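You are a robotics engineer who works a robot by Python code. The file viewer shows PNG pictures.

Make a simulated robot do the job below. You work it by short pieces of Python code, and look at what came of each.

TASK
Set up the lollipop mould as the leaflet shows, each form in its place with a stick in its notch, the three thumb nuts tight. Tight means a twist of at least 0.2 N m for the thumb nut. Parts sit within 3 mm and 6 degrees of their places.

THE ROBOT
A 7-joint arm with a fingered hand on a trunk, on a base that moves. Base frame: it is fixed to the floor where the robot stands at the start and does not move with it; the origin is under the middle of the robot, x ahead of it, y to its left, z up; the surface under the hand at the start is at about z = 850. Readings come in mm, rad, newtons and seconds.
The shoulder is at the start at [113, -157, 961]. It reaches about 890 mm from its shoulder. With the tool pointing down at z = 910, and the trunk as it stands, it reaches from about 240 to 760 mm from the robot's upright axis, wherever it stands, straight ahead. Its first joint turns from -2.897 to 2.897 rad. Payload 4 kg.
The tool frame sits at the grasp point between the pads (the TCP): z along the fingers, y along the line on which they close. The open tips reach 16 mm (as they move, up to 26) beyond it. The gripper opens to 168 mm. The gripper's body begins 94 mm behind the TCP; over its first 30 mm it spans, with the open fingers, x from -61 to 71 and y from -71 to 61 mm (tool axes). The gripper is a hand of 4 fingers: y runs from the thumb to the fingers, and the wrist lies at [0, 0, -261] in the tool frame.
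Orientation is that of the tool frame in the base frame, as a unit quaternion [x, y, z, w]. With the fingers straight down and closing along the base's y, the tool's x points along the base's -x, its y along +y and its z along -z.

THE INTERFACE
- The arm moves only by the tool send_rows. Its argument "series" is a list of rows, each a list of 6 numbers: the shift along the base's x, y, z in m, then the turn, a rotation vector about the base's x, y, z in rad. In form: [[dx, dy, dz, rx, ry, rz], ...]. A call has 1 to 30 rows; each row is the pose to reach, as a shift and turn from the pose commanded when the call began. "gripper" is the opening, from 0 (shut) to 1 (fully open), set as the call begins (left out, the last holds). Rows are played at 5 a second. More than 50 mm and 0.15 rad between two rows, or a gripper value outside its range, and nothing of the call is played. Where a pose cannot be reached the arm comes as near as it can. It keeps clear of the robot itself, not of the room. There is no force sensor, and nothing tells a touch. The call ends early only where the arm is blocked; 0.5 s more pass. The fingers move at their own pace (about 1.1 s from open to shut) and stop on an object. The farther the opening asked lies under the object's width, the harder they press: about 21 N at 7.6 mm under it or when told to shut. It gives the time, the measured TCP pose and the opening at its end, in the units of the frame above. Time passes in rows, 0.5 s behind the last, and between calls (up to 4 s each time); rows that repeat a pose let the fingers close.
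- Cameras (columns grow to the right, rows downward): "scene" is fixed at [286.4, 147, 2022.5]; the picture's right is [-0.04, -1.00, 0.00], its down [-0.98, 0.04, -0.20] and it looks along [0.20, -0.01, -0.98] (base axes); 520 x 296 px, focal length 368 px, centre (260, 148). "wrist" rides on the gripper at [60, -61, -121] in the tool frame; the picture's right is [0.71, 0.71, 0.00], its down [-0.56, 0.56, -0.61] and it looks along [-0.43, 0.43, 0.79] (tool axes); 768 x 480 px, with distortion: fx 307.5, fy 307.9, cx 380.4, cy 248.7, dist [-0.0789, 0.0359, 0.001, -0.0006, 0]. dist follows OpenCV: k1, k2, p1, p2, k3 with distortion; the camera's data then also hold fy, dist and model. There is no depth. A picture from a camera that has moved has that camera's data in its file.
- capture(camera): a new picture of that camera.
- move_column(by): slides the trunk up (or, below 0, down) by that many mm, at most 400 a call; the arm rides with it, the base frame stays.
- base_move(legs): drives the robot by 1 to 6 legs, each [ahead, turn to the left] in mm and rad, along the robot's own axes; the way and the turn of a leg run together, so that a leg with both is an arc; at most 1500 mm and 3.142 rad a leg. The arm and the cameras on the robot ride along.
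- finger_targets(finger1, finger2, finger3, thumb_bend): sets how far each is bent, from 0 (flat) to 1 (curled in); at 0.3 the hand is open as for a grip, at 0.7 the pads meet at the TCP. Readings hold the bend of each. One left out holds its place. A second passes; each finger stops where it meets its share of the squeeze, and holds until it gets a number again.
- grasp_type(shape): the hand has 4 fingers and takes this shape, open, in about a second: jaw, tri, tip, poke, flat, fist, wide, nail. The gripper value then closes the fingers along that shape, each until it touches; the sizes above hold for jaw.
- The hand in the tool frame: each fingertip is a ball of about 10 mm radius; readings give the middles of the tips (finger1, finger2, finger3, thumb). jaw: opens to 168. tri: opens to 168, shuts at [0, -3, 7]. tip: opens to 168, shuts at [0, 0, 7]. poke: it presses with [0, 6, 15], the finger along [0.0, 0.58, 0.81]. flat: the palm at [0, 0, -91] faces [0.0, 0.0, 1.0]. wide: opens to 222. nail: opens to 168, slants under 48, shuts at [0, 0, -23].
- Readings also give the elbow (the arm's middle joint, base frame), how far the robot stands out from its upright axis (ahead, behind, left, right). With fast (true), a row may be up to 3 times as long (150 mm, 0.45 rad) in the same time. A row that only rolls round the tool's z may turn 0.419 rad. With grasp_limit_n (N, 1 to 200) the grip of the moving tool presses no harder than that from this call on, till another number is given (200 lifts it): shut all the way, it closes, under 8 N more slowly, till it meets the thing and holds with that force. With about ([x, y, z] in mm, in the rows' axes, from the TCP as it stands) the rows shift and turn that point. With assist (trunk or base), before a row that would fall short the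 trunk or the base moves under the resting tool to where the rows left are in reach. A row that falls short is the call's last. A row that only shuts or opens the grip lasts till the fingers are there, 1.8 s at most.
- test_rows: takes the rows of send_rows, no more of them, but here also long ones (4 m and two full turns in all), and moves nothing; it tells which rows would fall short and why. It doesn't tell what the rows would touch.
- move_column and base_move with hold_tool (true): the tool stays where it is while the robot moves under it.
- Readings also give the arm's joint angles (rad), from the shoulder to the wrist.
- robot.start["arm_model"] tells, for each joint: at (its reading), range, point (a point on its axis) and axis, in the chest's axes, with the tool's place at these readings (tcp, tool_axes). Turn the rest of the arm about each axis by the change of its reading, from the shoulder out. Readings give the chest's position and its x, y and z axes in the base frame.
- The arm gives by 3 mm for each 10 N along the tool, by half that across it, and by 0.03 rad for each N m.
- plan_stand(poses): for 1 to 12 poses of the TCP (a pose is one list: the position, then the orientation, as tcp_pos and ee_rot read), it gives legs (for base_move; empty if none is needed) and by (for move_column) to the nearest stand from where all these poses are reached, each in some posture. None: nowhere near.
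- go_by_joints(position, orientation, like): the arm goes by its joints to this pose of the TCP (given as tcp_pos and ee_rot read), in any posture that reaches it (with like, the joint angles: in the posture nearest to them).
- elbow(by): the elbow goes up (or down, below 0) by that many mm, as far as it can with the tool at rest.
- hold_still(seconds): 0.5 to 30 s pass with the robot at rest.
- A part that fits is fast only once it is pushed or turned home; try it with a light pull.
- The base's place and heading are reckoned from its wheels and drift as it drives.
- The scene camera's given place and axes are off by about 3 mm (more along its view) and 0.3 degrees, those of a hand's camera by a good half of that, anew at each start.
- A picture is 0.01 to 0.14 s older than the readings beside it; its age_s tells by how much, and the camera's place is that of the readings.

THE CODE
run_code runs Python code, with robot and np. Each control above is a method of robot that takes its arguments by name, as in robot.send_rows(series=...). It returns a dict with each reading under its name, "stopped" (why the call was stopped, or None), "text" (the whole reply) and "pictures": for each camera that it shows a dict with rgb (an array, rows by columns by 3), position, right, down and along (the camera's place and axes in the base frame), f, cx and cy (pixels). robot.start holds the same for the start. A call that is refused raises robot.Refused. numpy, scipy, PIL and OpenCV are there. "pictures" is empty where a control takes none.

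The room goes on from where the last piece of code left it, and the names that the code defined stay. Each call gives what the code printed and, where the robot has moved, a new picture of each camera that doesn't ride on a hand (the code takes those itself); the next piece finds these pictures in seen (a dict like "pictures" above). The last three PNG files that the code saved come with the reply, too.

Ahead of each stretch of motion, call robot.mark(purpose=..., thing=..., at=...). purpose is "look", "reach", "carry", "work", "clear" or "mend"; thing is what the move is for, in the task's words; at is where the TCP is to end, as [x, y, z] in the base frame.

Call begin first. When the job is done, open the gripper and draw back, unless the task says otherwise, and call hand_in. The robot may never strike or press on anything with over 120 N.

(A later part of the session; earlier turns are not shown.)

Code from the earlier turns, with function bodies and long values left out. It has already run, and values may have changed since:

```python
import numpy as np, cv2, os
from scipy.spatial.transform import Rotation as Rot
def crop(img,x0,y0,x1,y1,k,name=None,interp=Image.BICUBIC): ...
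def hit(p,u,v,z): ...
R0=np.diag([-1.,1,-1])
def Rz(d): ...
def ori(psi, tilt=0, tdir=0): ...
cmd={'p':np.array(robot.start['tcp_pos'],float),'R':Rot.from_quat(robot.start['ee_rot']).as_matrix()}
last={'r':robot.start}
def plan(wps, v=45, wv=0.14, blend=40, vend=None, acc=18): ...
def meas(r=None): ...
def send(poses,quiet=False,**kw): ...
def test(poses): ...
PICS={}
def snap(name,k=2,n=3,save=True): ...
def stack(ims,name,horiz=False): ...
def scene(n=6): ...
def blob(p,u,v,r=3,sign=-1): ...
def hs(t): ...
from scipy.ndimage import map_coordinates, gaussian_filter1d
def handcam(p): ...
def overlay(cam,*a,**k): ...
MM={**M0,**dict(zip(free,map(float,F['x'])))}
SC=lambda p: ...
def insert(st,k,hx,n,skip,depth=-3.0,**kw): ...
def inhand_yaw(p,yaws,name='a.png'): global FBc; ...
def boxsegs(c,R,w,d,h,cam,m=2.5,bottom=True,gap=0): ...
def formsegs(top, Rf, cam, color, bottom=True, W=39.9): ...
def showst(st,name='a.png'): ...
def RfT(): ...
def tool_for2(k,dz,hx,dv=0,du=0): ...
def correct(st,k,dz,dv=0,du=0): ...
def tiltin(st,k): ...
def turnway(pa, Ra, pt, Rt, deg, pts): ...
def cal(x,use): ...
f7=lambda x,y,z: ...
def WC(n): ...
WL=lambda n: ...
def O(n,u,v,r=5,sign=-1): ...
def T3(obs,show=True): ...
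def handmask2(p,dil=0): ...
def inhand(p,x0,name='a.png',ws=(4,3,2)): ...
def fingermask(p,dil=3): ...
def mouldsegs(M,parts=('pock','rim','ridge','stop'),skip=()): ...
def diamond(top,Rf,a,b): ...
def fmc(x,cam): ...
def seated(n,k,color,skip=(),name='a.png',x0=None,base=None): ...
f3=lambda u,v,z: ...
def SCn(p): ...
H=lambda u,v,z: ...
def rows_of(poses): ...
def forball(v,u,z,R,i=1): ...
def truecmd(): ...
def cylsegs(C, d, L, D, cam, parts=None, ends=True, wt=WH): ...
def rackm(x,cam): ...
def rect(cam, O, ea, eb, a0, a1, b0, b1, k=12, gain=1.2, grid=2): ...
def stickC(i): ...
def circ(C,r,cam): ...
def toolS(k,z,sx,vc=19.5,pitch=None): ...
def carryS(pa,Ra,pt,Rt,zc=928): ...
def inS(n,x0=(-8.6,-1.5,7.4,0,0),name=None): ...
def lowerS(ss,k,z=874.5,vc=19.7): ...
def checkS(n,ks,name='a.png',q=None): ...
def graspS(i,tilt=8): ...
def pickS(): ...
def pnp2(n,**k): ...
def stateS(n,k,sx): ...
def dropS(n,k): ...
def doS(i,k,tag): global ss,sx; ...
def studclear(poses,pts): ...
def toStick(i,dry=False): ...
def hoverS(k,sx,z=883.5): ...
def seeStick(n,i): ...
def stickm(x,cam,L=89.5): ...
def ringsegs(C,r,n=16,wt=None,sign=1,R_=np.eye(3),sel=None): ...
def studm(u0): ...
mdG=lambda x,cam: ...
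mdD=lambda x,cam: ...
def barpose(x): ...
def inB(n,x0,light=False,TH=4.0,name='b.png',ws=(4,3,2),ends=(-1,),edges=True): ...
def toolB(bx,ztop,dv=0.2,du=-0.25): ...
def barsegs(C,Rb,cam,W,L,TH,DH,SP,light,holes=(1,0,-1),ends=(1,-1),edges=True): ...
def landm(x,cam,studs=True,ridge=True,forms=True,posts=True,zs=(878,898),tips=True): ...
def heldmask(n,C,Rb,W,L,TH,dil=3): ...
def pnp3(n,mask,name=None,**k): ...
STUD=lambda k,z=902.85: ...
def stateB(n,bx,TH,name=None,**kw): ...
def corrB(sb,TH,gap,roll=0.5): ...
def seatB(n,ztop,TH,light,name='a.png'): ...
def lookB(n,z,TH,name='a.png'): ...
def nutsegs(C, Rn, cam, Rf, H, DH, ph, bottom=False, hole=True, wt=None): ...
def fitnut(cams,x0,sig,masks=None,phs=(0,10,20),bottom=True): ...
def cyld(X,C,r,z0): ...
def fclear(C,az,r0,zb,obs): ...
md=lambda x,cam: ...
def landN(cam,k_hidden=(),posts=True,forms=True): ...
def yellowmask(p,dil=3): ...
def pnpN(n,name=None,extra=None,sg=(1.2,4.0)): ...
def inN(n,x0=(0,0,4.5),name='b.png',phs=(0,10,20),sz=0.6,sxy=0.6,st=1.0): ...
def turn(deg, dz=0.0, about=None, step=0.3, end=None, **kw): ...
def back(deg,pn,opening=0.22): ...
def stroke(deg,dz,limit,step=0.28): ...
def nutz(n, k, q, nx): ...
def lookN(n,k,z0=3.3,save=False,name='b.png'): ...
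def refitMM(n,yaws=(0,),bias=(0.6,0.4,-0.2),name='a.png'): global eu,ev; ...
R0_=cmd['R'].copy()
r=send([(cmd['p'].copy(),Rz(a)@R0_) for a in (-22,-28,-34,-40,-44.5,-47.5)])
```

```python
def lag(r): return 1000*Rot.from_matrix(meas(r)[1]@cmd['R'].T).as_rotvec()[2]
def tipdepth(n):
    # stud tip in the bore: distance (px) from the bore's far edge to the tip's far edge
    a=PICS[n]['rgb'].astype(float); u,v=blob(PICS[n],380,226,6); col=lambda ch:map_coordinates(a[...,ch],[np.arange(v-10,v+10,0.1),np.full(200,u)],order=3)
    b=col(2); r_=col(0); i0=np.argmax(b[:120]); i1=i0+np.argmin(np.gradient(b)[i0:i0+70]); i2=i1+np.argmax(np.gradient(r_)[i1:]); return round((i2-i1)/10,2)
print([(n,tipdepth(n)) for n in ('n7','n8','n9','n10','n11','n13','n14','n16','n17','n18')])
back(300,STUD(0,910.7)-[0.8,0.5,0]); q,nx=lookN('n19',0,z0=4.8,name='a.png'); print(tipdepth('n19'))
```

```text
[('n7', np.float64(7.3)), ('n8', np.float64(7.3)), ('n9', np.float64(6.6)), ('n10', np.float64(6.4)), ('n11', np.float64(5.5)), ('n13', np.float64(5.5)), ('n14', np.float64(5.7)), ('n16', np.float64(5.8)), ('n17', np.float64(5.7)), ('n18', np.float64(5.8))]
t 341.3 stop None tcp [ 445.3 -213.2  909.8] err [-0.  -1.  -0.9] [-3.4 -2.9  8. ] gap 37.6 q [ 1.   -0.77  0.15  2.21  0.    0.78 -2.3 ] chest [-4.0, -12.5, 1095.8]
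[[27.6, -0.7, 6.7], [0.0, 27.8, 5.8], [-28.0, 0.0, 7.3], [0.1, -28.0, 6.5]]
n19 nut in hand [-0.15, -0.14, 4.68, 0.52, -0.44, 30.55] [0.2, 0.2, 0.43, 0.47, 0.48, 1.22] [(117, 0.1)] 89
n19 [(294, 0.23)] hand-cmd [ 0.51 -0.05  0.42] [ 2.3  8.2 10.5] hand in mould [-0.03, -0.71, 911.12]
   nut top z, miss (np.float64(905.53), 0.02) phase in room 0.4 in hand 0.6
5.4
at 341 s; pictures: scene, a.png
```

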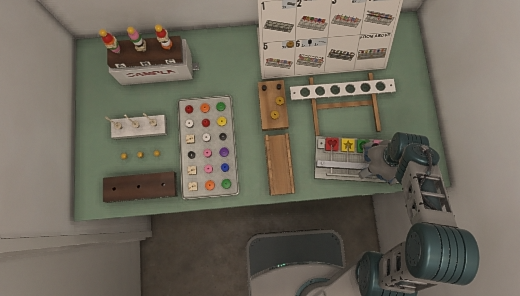

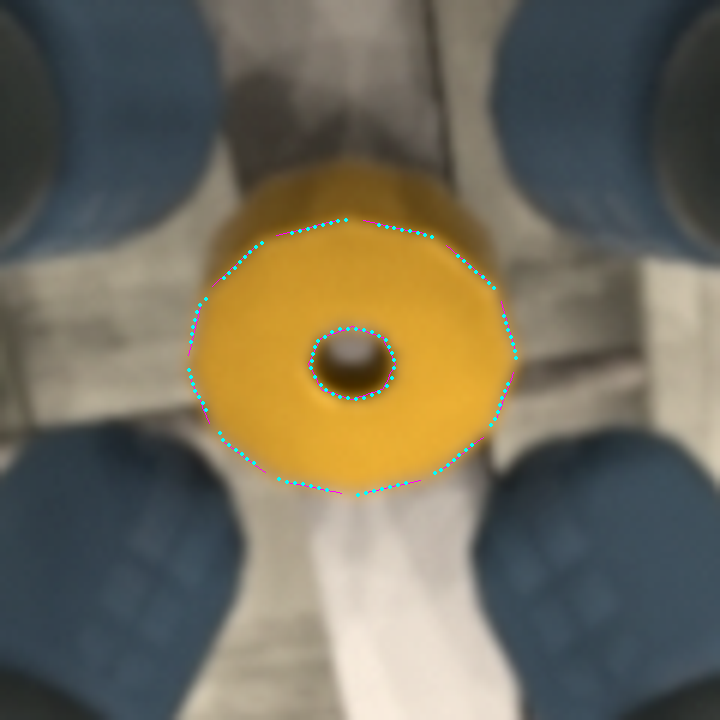

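```python
stroke(0,0,8)
def part(deg,dz=0,step=0.26):
    r=send(turn(deg,dz,None,step=step),quiet=True); T=np.array(r['fingertips'])
    print('t',r['time'],'lag',round(lag(r),1),'err',(meas(r)[0]-cmd['p']).round(1),'q7',r['joint angles'][6],'tips r',np.hypot(T[:,0],T[:,1]).round(1),'z',T[:,2]); return r
def nutpic(n): return crop(np.clip(PICS[n]['rgb']*1.25,0,255).astype(np.uint8),345,185,420,255,5)
snap('n20',save=False); ims=[nutpic('n20')]
for j in range(3):
    r=part(-100); n='n2%d'%(j+1); snap(n,save=False); ims.append(nutpic(n)); print('   depth',tipdepth(n))
    T=np.array(r['fingertips'])
    if lag(r)>16 or np.hypot(T[:,0],T[:,1]).max()>23.5: break
stack(ims,'a.png',horiz=True)
```

```text
22.4 [[20.1, -0.1, 7.3], [-0.2, 20.5, 8.1], [-21.3, -0.4, 6.3], [-0.1, -20.0, 6.6]]
t 344.4 lag 0.3 err [-0.1 -0.9 -1. ] q7 -0.639 tips r [18.6 20.1 20.4 19. ] z [6.9 6.1 7.2 6.1]
   depth 5.4
t 346.3 lag -0.4 err [ 0.1 -0.1  0.1] q7 0.948 tips r [18.6 20.1 20.4 19.1] z [6.9 6.1 7.2 6.8]
   depth 4.7
t 348.4 lag -5.8 err [ 0.2 -1.2 -0.8] q7 2.546 tips r [18.6 20.1 20.4 19.1] z [6.9 6.1 7.2 6.8]
   depth 4.4
at 348 s; pictures: scene, a.png
```

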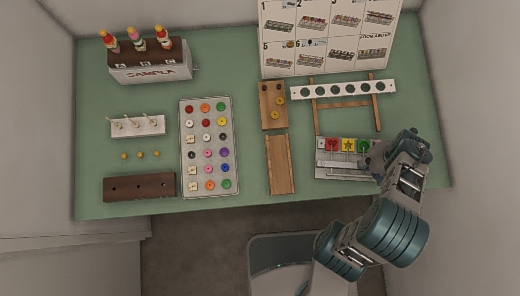

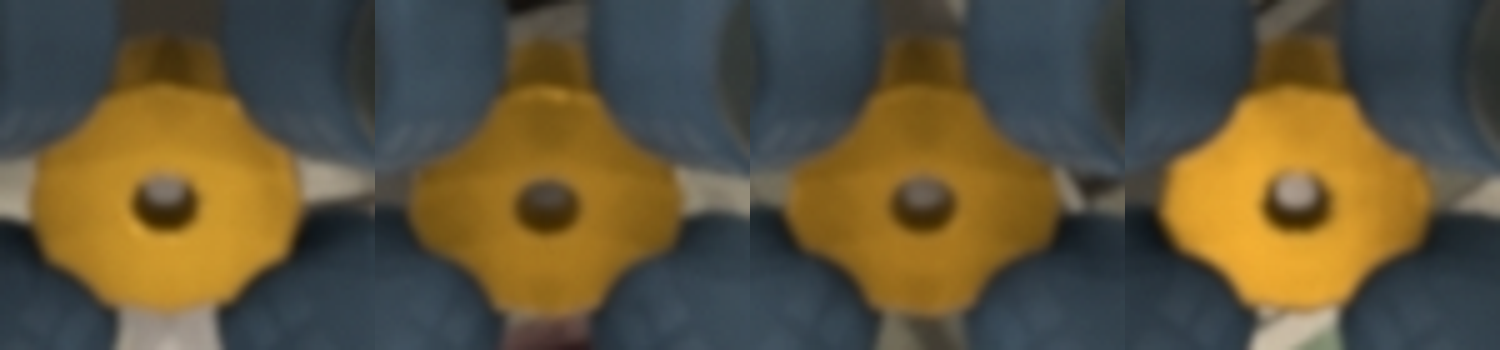

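```python
back(300,STUD(0,910.2)-[0.6,0.1,0]); q,nx=lookN('n24',0,z0=5.3,name='a.png'); print(tipdepth('n24'))
```

```text
t 353.0 stop None tcp [ 444.8 -211.7  910.3] err [-0.7  0.1  0.1] [ 2.4 -1.4 -0.3] gap 37.0 q [ 0.99 -0.75  0.15  2.21 -0.    0.78 -2.3 ] chest [-4.7, -13.4, 1096.3]
[[28.0, -1.0, 7.8], [-0.4, 28.2, 7.4], [-28.4, 0.2, 6.3], [-0.3, -28.6, 6.3]]
n24 nut in hand [-0.72, 0.1, 5.86, 0.67, -0.3, 3.85] [0.19, 0.18, 0.4, 0.47, 0.47, 1.25] [(113, 0.08)] 89
n24 [(296, 0.23)] hand-cmd [ 0.07 -0.47  0.51] [5.7 7.7 5.9] hand in mould [-0.27, -0.76, 910.71]
   nut top z, miss (np.float64(904.71), 0.02) phase in room 3.4 in hand 3.8
4.0
at 353 s; pictures: scene, a.png
```

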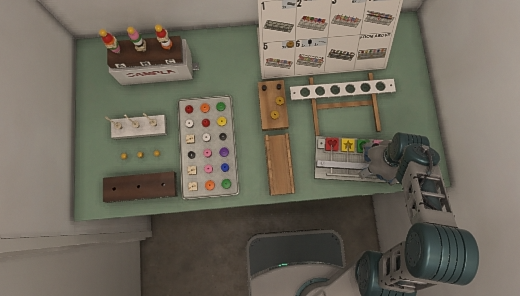

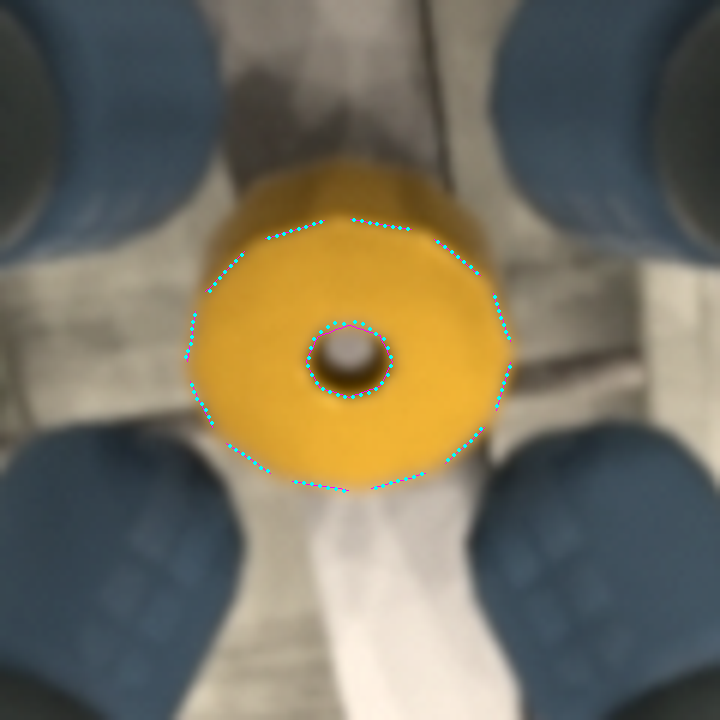

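```python
stroke(0,0,8)
snap('n25',save=False); ims=[nutpic('n25')]
for j in range(4):
    r=part(-75); n='n2%d'%(j+6); snap(n,save=False); ims.append(nutpic(n)); print('   depth',tipdepth(n))
    T=np.array(r['fingertips'])
    if lag(r)>11 or np.hypot(T[:,0],T[:,1]).max()>23.5 or np.hypot(T[:,0],T[:,1]).min()<16: break
stack(ims,'a.png',horiz=True)
```

```text
22.2 [[19.5, 0.5, 5.5], [-0.5, 20.2, 6.4], [-19.6, 0.3, 6.6], [0.5, -19.8, 6.8]]
t 355.7 lag 2.7 err [-0.2 -0.1 -0.1] q7 -1.044 tips r [19.5 20.2 20.9 19.9] z [5.5 6.4 7.8 5. ]
   depth 3.9
t 357.2 lag 2.3 err [-0.1 -0.1 -0.2] q7 0.159 tips r [19.5 20.2 20.9 19.9] z [5.5 6.4 7.8 5. ]
   depth 3.8
t 358.7 lag -1.2 err [-0.1  0.1 -0.4] q7 1.358 tips r [19.5 20.2 20.9 19.9] z [5.5 6.4 7.8 5. ]
   depth 3.4
t 360.2 lag 8.3 err [-0.1  0.  -0.5] q7 2.531 tips r [19.5 20.2 20.9 20.2] z [5.5 6.4 7.8 7.1]
   depth 3.5
at 360 s; pictures: scene, a.png
```

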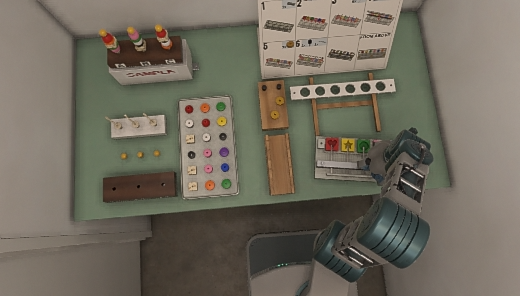

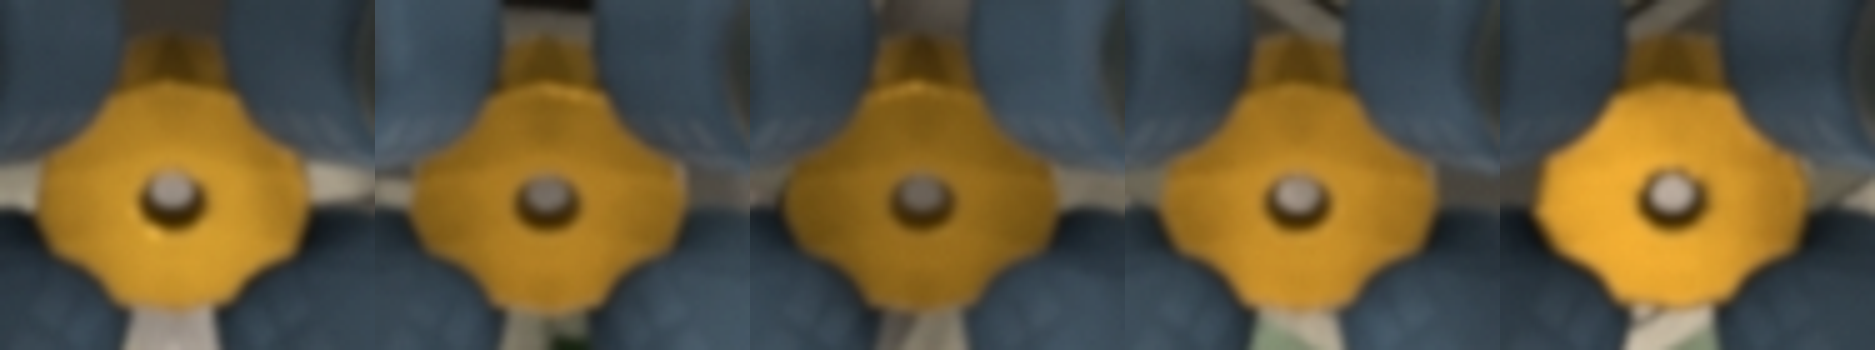

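```python
for n in ('n18','n23','n29'): q=pnpN(n)
stack([crop(np.clip(PICS[n]['rgb']*1.25,0,255).astype(np.uint8),345,185,420,255,7) for n in ('n23','n28','n29')],'a.png',horiz=True)
```

```text
n18 [(355, 0.18)] hand-cmd [1.7  0.88 0.  ] [6.  9.8 8.4] hand in mould [1.41, 0.69, 910.6]
n23 [(358, 0.19)] hand-cmd [ 1.31  0.23 -0.52] [ 2.1  7.9 -5. ] hand in mould [0.73, -0.35, 910.18]
n29 [(359, 0.2)] hand-cmd [ 0.82  0.13 -0.97] [ 5.6  2.9 11.5] hand in mould [0.41, -0.08, 909.23]
at 360 s; pictures: a.png
```

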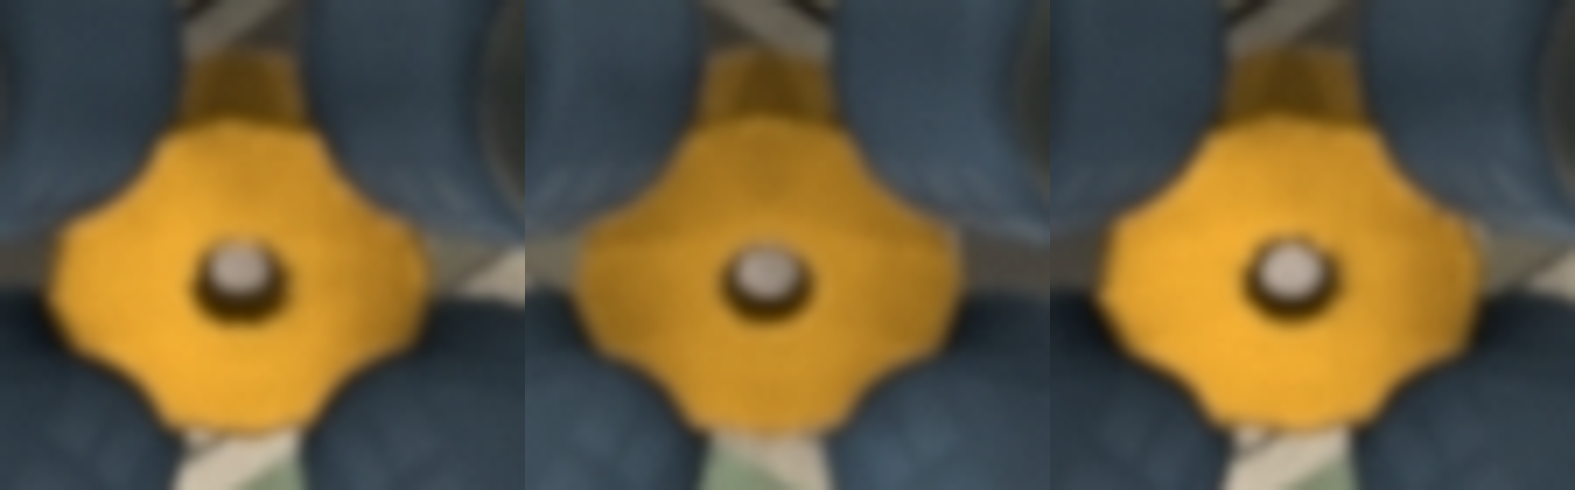

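```python
back(60,STUD(0,910.0)-[0.6,0.1,0]); q,nx=lookN('n30',0,z0=6,name='a.png'); print(tipdepth('n30'),lag(last['r']))
print(np.degrees(np.arctan2(cmd['R'][1,0],cmd['R'][0,0]))-MM['yaw'])
```

```text
t 362.6 stop None tcp [ 445.6 -213.1  910.6] err [ 0.1 -1.3  0.6] [0. 0. 1.] gap 35.8 q [0.42 0.12 0.06 2.33 0.   0.75 1.59] chest [-4.7, -13.3, 1095.7]
[[28.2, -0.4, 6.8], [0.1, 29.1, 7.3], [-28.5, 0.2, 7.0], [-0.1, -28.5, 7.8]]
n30 nut in hand [-0.44, 1.6, 7.67, 0.19, 0.49, 6.54] [0.2, 0.2, 0.43, 0.48, 0.48, 1.24] [(113, 0.13)] 78
n30 [(416, 0.29)] hand-cmd [ 0.14  0.64 -0.06] [-0.4 -3.5  3.1] hand in mould [-0.32, 0.35, 909.94]
   nut top z, miss (np.float64(904.93), 0.19) phase in room 5.9 in hand 6.5
3.5 1.0218750833362453
-24.214046631801946
at 363 s; pictures: scene, a.png
```

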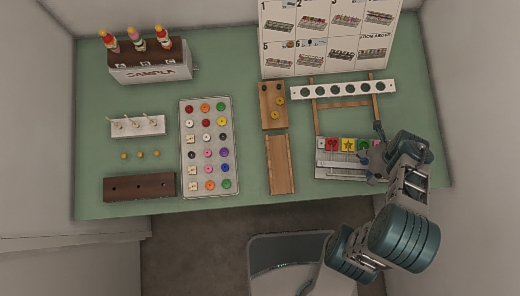

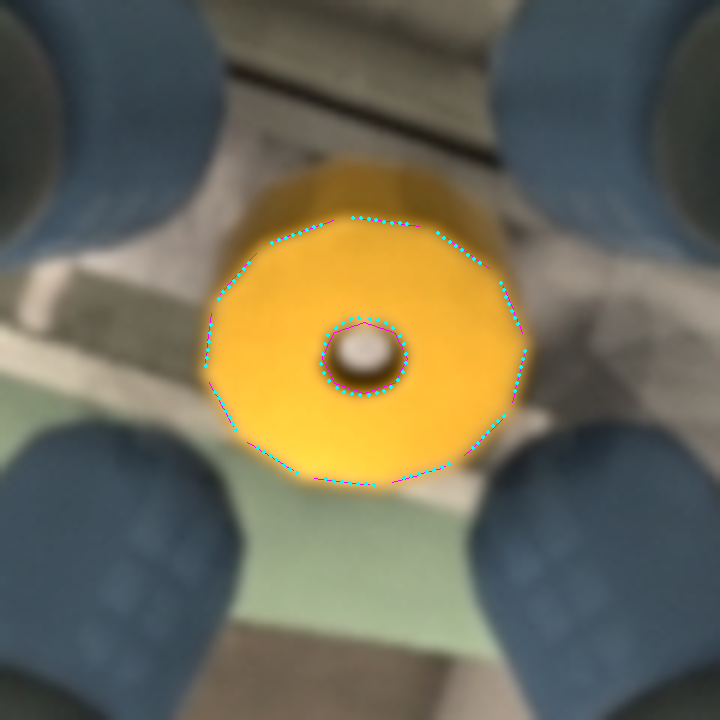

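```python
def nutphase(n):
    # turn of the nut's top outline in the hand, from the visible corners
    p=PICS[n]; c=handcam(p); u,v=blob(p,380,225,7); u0=u
    nx=inN(n,(0,0.5,5.8),sxy=1.0,sz=0.7,st=0.3,name=None); return nx[5]%30
stroke(0,0,12); snap('n31',save=False); ims=[nutpic('n31')]; q=pnpN('n31'); R0_=cmd['R'].copy()
for j in range(2):
    r=send([(cmd['p'].copy(),Rz(-a)@cmd['R']) for a in (3.5,7,10)],quiet=True); T=np.array(r['fingertips']); n='n3%d'%(j+2)
    print('lag',round(lag(r),1),'tips',np.hypot(T[:,0],T[:,1]).round(1),T[:,2]); snap(n,save=False); ims.append(nutpic(n)); q=pnpN(n)
    if lag(r)>20: break
stack(ims,'a.png',horiz=True)
```

```text
19.4 [[19.3, -0.3, 5.9], [0.7, 19.3, 6.8], [-19.4, -0.2, 7.1], [-0.4, -18.6, 7.8]]
n31 [(420, 0.31)] hand-cmd [ 0.02  0.77 -0.6 ] [-0.8 -3.3  4.8] hand in mould [-0.45, 0.47, 909.4]
lag 11.6 tips [19.3 19.3 19.4 17.3] [5.9 6.8 7.1 6.5]
n32 [(464, 0.27)] hand-cmd [ 0.18  0.74 -0.75] [ 0.7  1.7 12.8] hand in mould [-0.29, 0.45, 909.25]
lag 13.0 tips [19.3 19.3 19.4 17.3] [5.9 6.8 7.1 6.5]
n33 [(478, 0.31)] hand-cmd [ 0.38  0.66 -0.55] [ 2.7  5.2 18.5] hand in mould [-0.09, 0.4, 909.45]
at 365 s; pictures: scene, a.png
```

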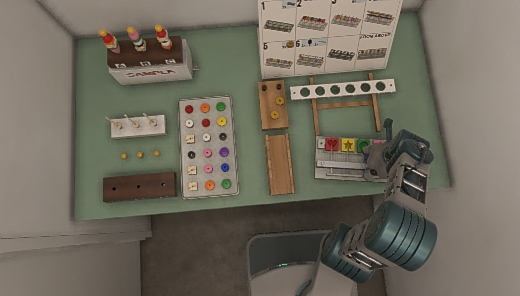

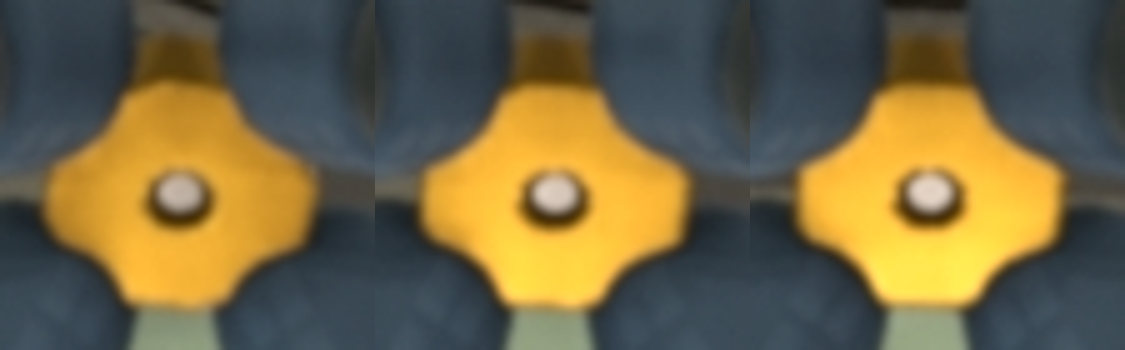

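```python
def yawof(q): return 1000*Rot.from_matrix(q['tR']@cmd['R'].T).as_rotvec()[2]
def release(n0,n1,k,opening=0.22):
    q0=pnpN(n0); r=send([(cmd['p'].copy(),cmd['R'])],gripper=opening,quiet=True); q1,nx=lookN(n1,k,z0=5.5,name='b.png')
    print('spring-back mrad',round(yawof(q0)-yawof(q1),1),'-> N m',round((yawof(q0)-yawof(q1))/30,2),'reading lag',round(lag(r),1),'depth',tipdepth(n1)); return q1,nx
q,nx=release('n33','n34',0)
```

```text
n33 [(478, 0.31)] hand-cmd [ 0.38  0.66 -0.55] [ 2.7  5.2 18.5] hand in mould [-0.09, 0.4, 909.45]
n34 nut in hand [-0.74, 1.94, 9.23, 0.46, 0.76, 14.99] [0.23, 0.23, 0.5, 0.51, 0.51, 1.36] [(111, 0.23)] 54
n34 [(485, 0.27)] hand-cmd [-0.33  0.69 -0.33] [2.2 3.1 7.7] hand in mould [-0.79, 0.35, 909.67]
   nut top z, miss (np.float64(904.86), 0.33) phase in room 24.6 in hand 15.0
spring-back mrad 10.8 -> N m 0.36 reading lag 4.1 depth 3.6
at 367 s; pictures: scene, b.png
```

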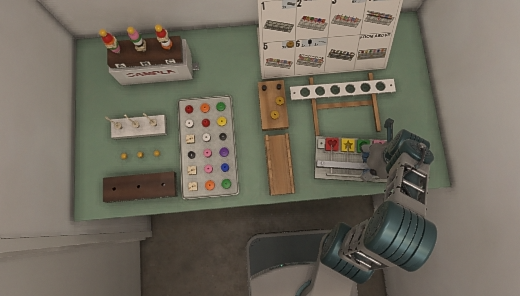

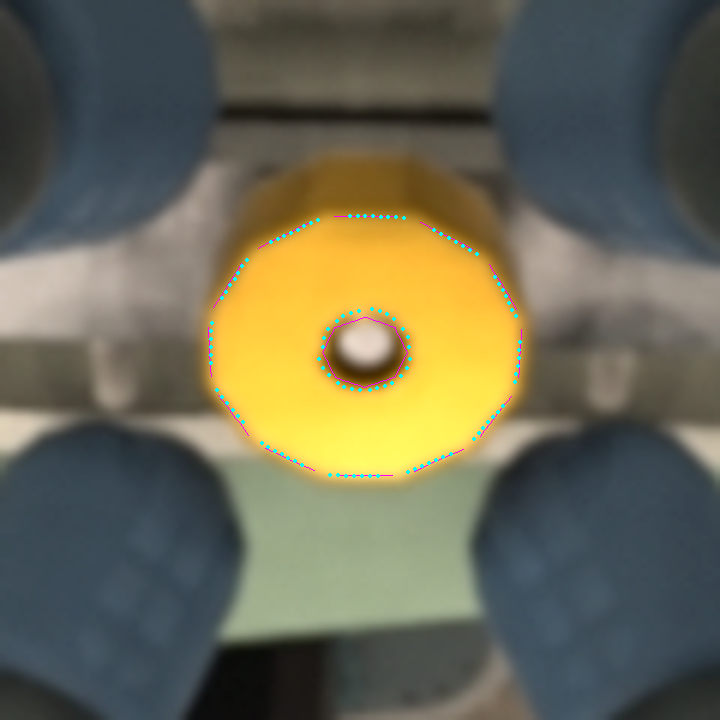

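```python
r=send(turn(30,0.3,None,step=0.3),quiet=True)
stroke(0,0,14); snap('n35',save=False); ims=[nutpic('n35')]
r=send([(cmd['p'].copy(),Rz(-a)@cmd['R']) for a in (3.5,8,12.5,16.5,20)],quiet=True); T=np.array(r['fingertips'])
print('lag',round(lag(r),1),'tips',np.hypot(T[:,0],T[:,1]).round(1),T[:,2]); snap('n36',save=False); ims.append(nutpic('n36'))
q,nx=release('n36','n37',0); ims.append(nutpic('n37'))
stack(ims,'a.png',horiz=True)
```

```text
21.0 [[20.3, 0.1, 6.7], [0.4, 20.8, 6.4], [-19.9, 0.4, 6.9], [0.4, -19.4, 7.1]]
lag 7.9 tips [19.9 19.1 18.9 18.9] [5.8 6.2 6.1 6.8]
n36 [(457, 0.27)] hand-cmd [ 0.07  0.66 -0.54] [ 0.7  2.5 10.1] hand in mould [-0.39, 0.36, 909.76]
n37 nut in hand [-0.77, 1.87, 9.19, 0.47, 0.98, 5.94] [0.23, 0.23, 0.51, 0.51, 0.51, 1.38] [(110, 0.21)] 52
n37 [(456, 0.29)] hand-cmd [0.15 0.62 0.3 ] [-0.6  0.5  3. ] hand in mould [-0.3, 0.33, 910.6]
   nut top z, miss (np.float64(904.91), 0.22) phase in room 25.3 in hand 5.9
spring-back mrad 7.1 -> N m 0.24 reading lag 0.9 depth 3.5
at 372 s; pictures: scene, b.png, a.png
```

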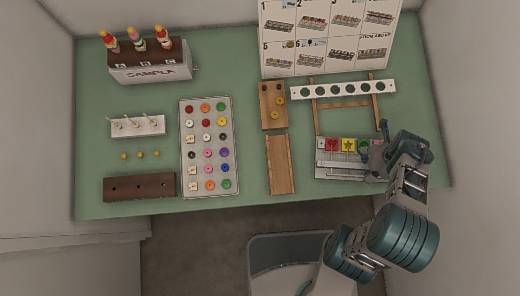

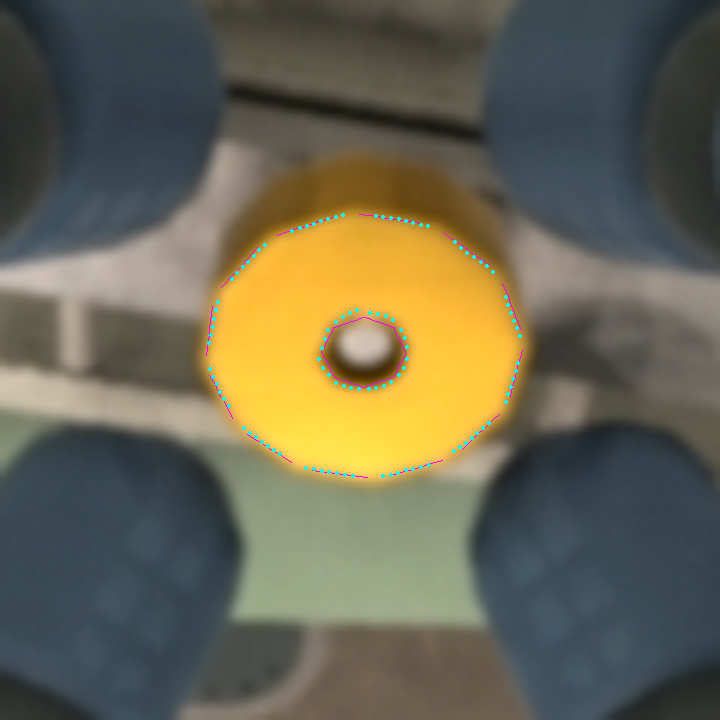

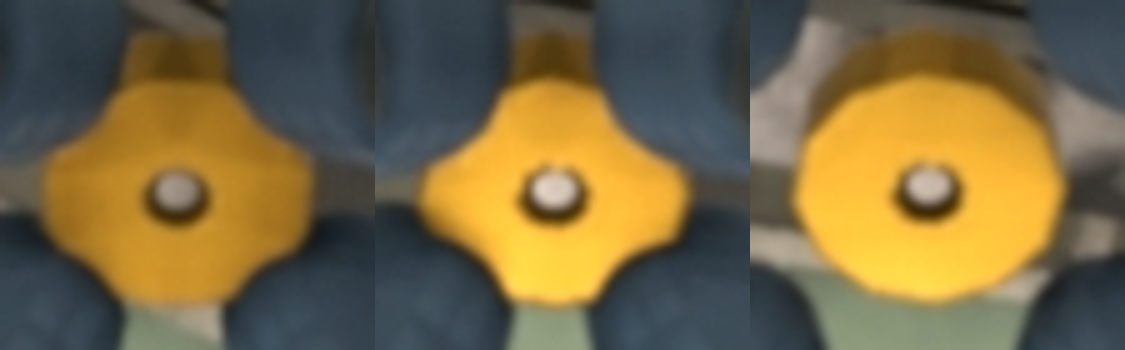

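```python
import inspect
sc=scene(); crop(sc['rgb'],150,0,470,200,4,'a.png')
p=snap('m_end',save=True)
print(list(PICS.keys())[-40:])
```

```text
['e5', 'n0', 'n1', 'n2', 'n3', 'n4', 'n5', 'n6', 'n7', 'n8', 'n9', 'n10', 'n11', 'n12', 'n13', 'n14', 'n15', 'n16', 'n17', 'n18', 'n19', 'n20', 'n21', 'n22', 'n23', 'n24', 'n25', 'n26', 'n27', 'n28', 'n29', 'n30', 'n31', 'n32', 'n33', 'n34', 'n35', 'n36', 'n37', 'm_end']
at 372 s; pictures: a.png, m_end.png
```

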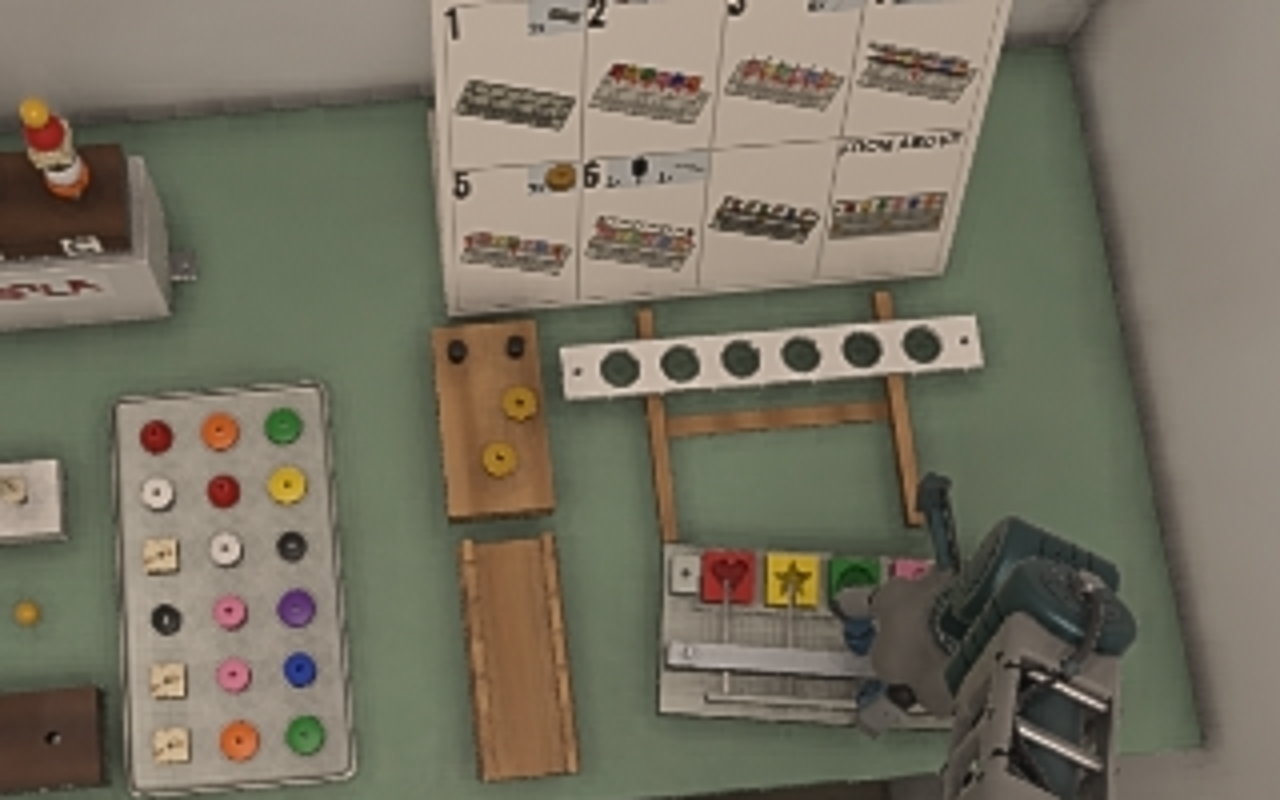

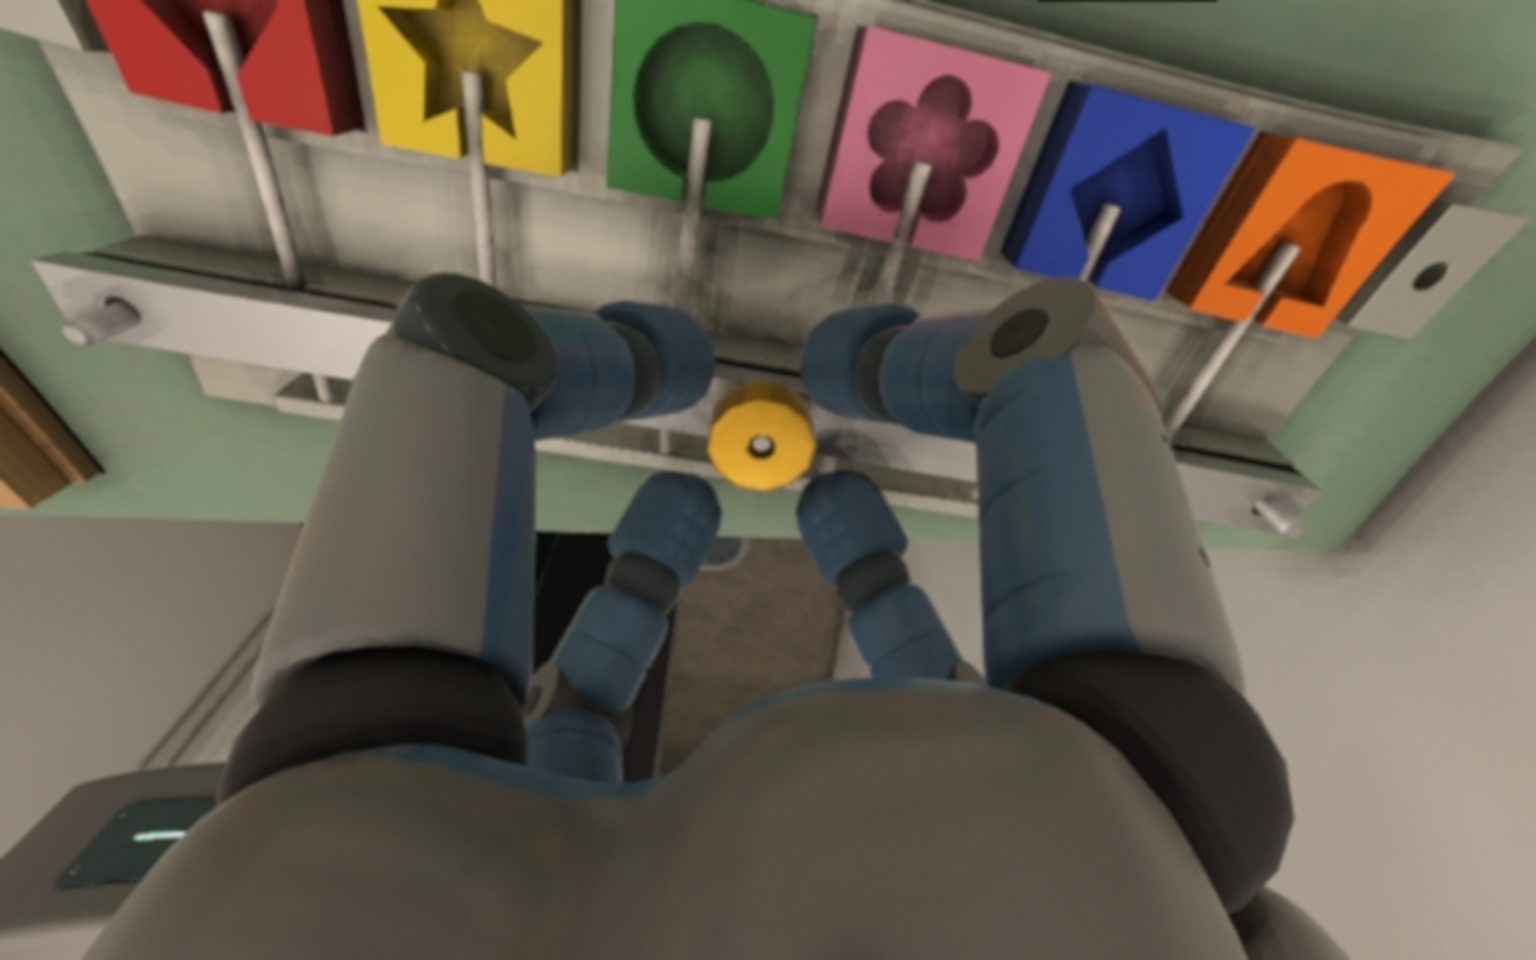

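```python
psi_of=lambda R_:np.degrees(np.arctan2(*(R_@R0.T)[1::-1,0]))
for n in ['n%d'%i for i in range(0,38)]:
    p=PICS[n]; T=np.array(p['tips']); print(n,p['cmd'][0].round(1),round(psi_of(p['cmd'][1]),1),np.round(p['q'],2).tolist(),np.hypot(T[:,0],T[:,1]).round(1))
print(STUD(1),STUD(-1))
print(hit(sc,150+498/4,458/4,889.4),hit(sc,150+519/4,402/4,889.4))
```

```text
n0 [672.1 100.7 922. ] -39.0 [0.15, -0.43, 0.7, 1.32, 0.0, 1.12, -0.61] [25.8 25.6 26.6 25.9]
n1 [673.8  98.5 891.6] -40.5 [0.15, -0.42, 0.75, 1.34, 0.01, 1.06, -0.58] [22.3 22.4 22.  21.7]
n2 [ 445.9 -215.   927.2] 45.5 [1.02, -0.8, 0.13, 2.17, -0.0, 0.84, -2.57] [20.2 20.8 20.7 19.1]
n3 [ 445.8 -216.   920.8] 45.5 [1.02, -0.79, 0.14, 2.17, -0.0, 0.83, -2.58] [20.2 20.8 20.7 19.1]
n4 [ 445.8 -216.   917.8] 45.5 [1.02, -0.79, 0.15, 2.18, -0.0, 0.82, -2.58] [20.2 20.8 20.7 19.1]
n5 [ 445.8 -216.   914.4] 45.5 [1.02, -0.79, 0.16, 2.18, -0.0, 0.8, -2.57] [20.2 20.8 20.7 19.1]
n6 [ 445.6 -216.2  911.4] 45.5 [1.02, -0.79, 0.16, 2.18, -0.0, 0.79, -2.58] [20.2 20.8 20.7 19.1]
n7 [ 446.3 -215.5  911.4] 105.5 [0.3, 0.32, 0.08, 2.3, -0.0, 0.76, 2.27] [20.2 20.8 20.7 19.1]
n8 [ 445.5 -215.3  909.9] 45.5 [1.02, -0.78, 0.17, 2.19, -0.0, 0.78, -2.58] [26.8 27.6 28.2 28.1]
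n9 [ 445.5 -215.3  909.1] 105.5 [0.29, 0.34, 0.08, 2.31, -0.01, 0.75, 2.27] [20.3 19.8 19.3 18.8]
n10 [ 445.3 -215.1  909.6] 45.5 [1.01, -0.78, 0.17, 2.2, 0.0, 0.78, -2.58] [27.9 27.4 27.9 28. ]
n11 [ 445.3 -215.1  908.8] 105.5 [0.3, 0.31, 0.08, 2.31, -0.01, 0.75, 2.19] [26.9 20.1 29.3 18.1]
n12 [ 445.3 -215.1  913.8] 113.2 [0.31, 0.3, 0.07, 2.31, -0.0, 0.77, 2.14] [31.8 26.4 32.4 27.3]
n13 [ 445.7 -211.9  910.6] 136.7 [0.38, 0.17, 0.06, 2.33, 0.0, 0.76, 1.78] [29.  28.2 28.4 27.3]
n14 [ 445.7 -211.9  910.6] 136.7 [0.38, 0.17, 0.06, 2.33, 0.0, 0.76, 1.79] [22.  22.1 19.5 19.2]
n15 [ 445.7 -211.9  910.6] 134.2 [0.38, 0.18, 0.06, 2.33, -0.0, 0.76, 1.82] [21.  20.5 19.5 19.2]
n16 [ 445.7 -211.9  910.6] 129.2 [0.36, 0.21, 0.06, 2.32, -0.01, 0.76, 1.9] [21.  20.5 19.5 19.2]
n17 [ 445.7 -211.9  910.6] 119.2 [0.34, 0.25, 0.06, 2.33, -0.0, 0.75, 2.05] [21.  20.5 19.5 19.2]
n18 [ 445.7 -211.9  910.6] 89.2 [0.25, 0.39, 0.08, 2.3, -0.0, 0.77, 2.53] [21.  20.5 19.5 19.2]
n19 [ 445.3 -212.2  910.7] 29.2 [1.0, -0.77, 0.15, 2.21, 0.0, 0.78, -2.3] [27.6 27.8 28.  28. ]
n20 [ 445.3 -212.2  910.7] 29.2 [1.0, -0.77, 0.15, 2.21, 0.0, 0.78, -2.29] [20.1 20.5 21.3 20. ]
n21 [ 445.3 -212.2  910.7] -70.8 [0.79, -0.47, 0.09, 2.29, -0.0, 0.76, -0.64] [18.6 20.1 20.4 19. ]
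n22 [ 445.3 -212.2  910.7] -170.8 [0.52, -0.03, 0.06, 2.33, -0.0, 0.75, 0.95] [18.6 20.1 20.4 19.1]
n23 [ 445.3 -212.2  910.7] 89.2 [0.26, 0.38, 0.08, 2.3, 0.0, 0.76, 2.55] [18.6 20.1 20.4 19.1]
n24 [ 445.5 -211.8  910.2] 29.2 [0.99, -0.75, 0.15, 2.21, -0.0, 0.78, -2.3] [28.  28.2 28.4 28.6]
n25 [ 445.5 -211.8  910.2] 29.2 [0.98, -0.75, 0.15, 2.21, -0.0, 0.78, -2.3] [19.5 20.2 19.6 19.8]
n26 [ 445.5 -211.8  910.2] -45.8 [0.86, -0.57, 0.11, 2.27, 0.0, 0.75, -1.04] [19.5 20.2 20.9 19.9]
n27 [ 445.5 -211.8  910.2] -120.8 [0.66, -0.26, 0.07, 2.32, 0.0, 0.75, 0.16] [19.5 20.2 20.9 19.9]
n28 [ 445.5 -211.8  910.2] 164.2 [0.47, 0.03, 0.06, 2.33, 0.01, 0.75, 1.36] [19.5 20.2 20.9 19.9]
n29 [ 445.5 -211.8  910.2] 89.2 [0.26, 0.38, 0.08, 2.31, -0.01, 0.75, 2.53] [19.5 20.2 20.9 20.2]
n30 [ 445.5 -211.8  910. ] 149.2 [0.42, 0.12, 0.06, 2.33, 0.0, 0.75, 1.59] [28.2 29.1 28.5 28.5]
n31 [ 445.5 -211.8  910. ] 149.2 [0.42, 0.12, 0.06, 2.33, 0.0, 0.75, 1.59] [19.3 19.3 19.4 18.6]
n32 [ 445.5 -211.8  910. ] 139.2 [0.39, 0.16, 0.06, 2.33, 0.0, 0.75, 1.74] [19.3 19.3 19.4 17.3]
n33 [ 445.5 -211.8  910. ] 129.2 [0.36, 0.21, 0.07, 2.32, 0.0, 0.76, 1.89] [19.3 19.3 19.4 17.3]
n34 [ 445.5 -211.8  910. ] 129.2 [0.36, 0.21, 0.07, 2.32, 0.0, 0.76, 1.9] [28.7 27.8 27.5 28.6]
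n35 [ 445.5 -211.8  910.3] 159.2 [0.43, 0.09, 0.06, 2.33, 0.0, 0.75, 1.42] [20.3 20.8 19.9 19.4]
n36 [ 445.5 -211.8  910.3] 139.2 [0.4, 0.14, 0.06, 2.33, 0.0, 0.76, 1.75] [19.9 19.1 18.9 18.9]
n37 [ 445.5 -211.8  910.3] 139.2 [0.4, 0.14, 0.06, 2.33, 0.0, 0.76, 1.75] [27.5 27.5 28.4 27.5]
[464.25082455 -54.71192862 902.85      ] [ 427.99617386 -368.72595745  902.85      ]
[625.80875501  85.52315352 889.4       ] [671.9666293   66.16132558 889.4       ]
at 372 s; pictures: none, as the robot has not moved
```

```python
print(last['r']['elbow'] if 'elbow' in last['r'] else last['r'].keys())
N1=np.array([630.0,79.7,889.4]); pa=cmd['p'].copy(); Ra=cmd['R'].copy()
robot.mark(purpose='reach',thing='second thumb nut',at=[630.0,79.7,893])
tgt=np.array([629.5,79.7,920.])
W=turnway(pa,Ra,tgt,ori(-62),158.8,[(0.02,pa+[0,0,42]),(0.5,(pa+tgt)/2*[1,1,0]+[0,0,962]),(0.97,tgt+[-4,-6,36]),(1,tgt)])
poses=plan(W,v=45,wv=0.145,blend=35); print(len(poses),test(poses))
for p_,R_ in poses: print(p_.round(0),round(psi_of(R_)))
```

```text
[254.4, -99.4, 1356.0]
23 every row is in reach
fingertips at the last pose, as now bent (base frame): [[617.0, 103.0, 913.0], [654.0, 93.0, 913.0], [643.0, 55.0, 914.0], [605.0, 66.0, 913.0]]
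[ 446. -212.  922.] 140
[ 446. -210.  946.] 143
[ 454. -198.  953.] 150
[ 464. -183.  954.] 158
[ 474. -167.  955.] 166
[ 483. -152.  956.] 174
[ 493. -137.  957.] -178
[ 502. -122.  958.] -170
[ 512. -106.  959.] -162
[522. -91. 960.] -154
[531. -76. 961.] -146
[541. -61. 962.] -138
[550. -46. 961.] -131
[560. -31. 960.] -123
[569. -16. 960.] -115
[579.  -1. 959.] -107
[588.  14. 959.] -99
[597.  29. 958.] -91
[607.  44. 957.] -83
[616.  59. 957.] -75
[625.  73. 952.] -67
[628.  78. 930.] -63
[630.  80. 920.] -62
at 372 s; pictures: scene
```

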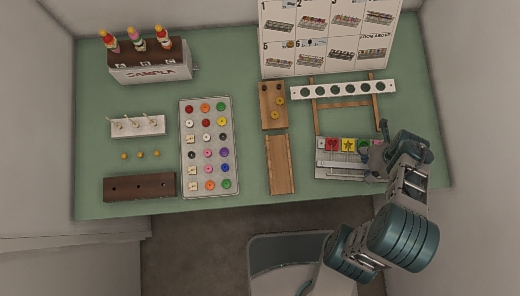

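```python
r=send(poses,gripper=0.2); print(r['elbow'])
p=snap('o0')
c=WL('o0'); m=fingermask(p,3)
f=fitnut([c],[630,79.7,889.4,13.0,9.6,6.7],[3,3,0.3,0.05,0.3,0.1],masks=[m],bottom=False)
f3=fitnut([c],[676.1,61,889.4,13.0,9.6,6.7],[3,3,0.3,0.05,0.3,0.1],masks=[m],bottom=False)
overlay(c,f['md'](f['x'],c)+f3['md'](f3['x'],c),box=(280,150,480,350),k=5,gain=1.2).save('b.png')
```

```text
t 376.5 stop None tcp [629.7  79.8 920.5] err [0.2 0.1 0.5] [-1.7  1.  -0.1] gap 33.5 q [ 0.16 -0.42  0.53  1.6   0.    1.01 -0.21] chest [-3.5, -11.9, 1095.3]
[379.0, 12.3, 1304.9]
[630.42, 79.87, 889.62, 13.08, 9.6, 6.66, -0.64] [0.16, 0.07, 0.28, 0.04, 0.3, 0.08, 2.05] [(67, 0.15)]
[676.44, 61.25, 889.54, 13.05, 9.6, 6.67, -3.45] [0.26, 0.12, 0.29, 0.04, 0.3, 0.09, 2.97] [(52, 0.15)]
at 377 s; pictures: scene, o0.png, b.png
```

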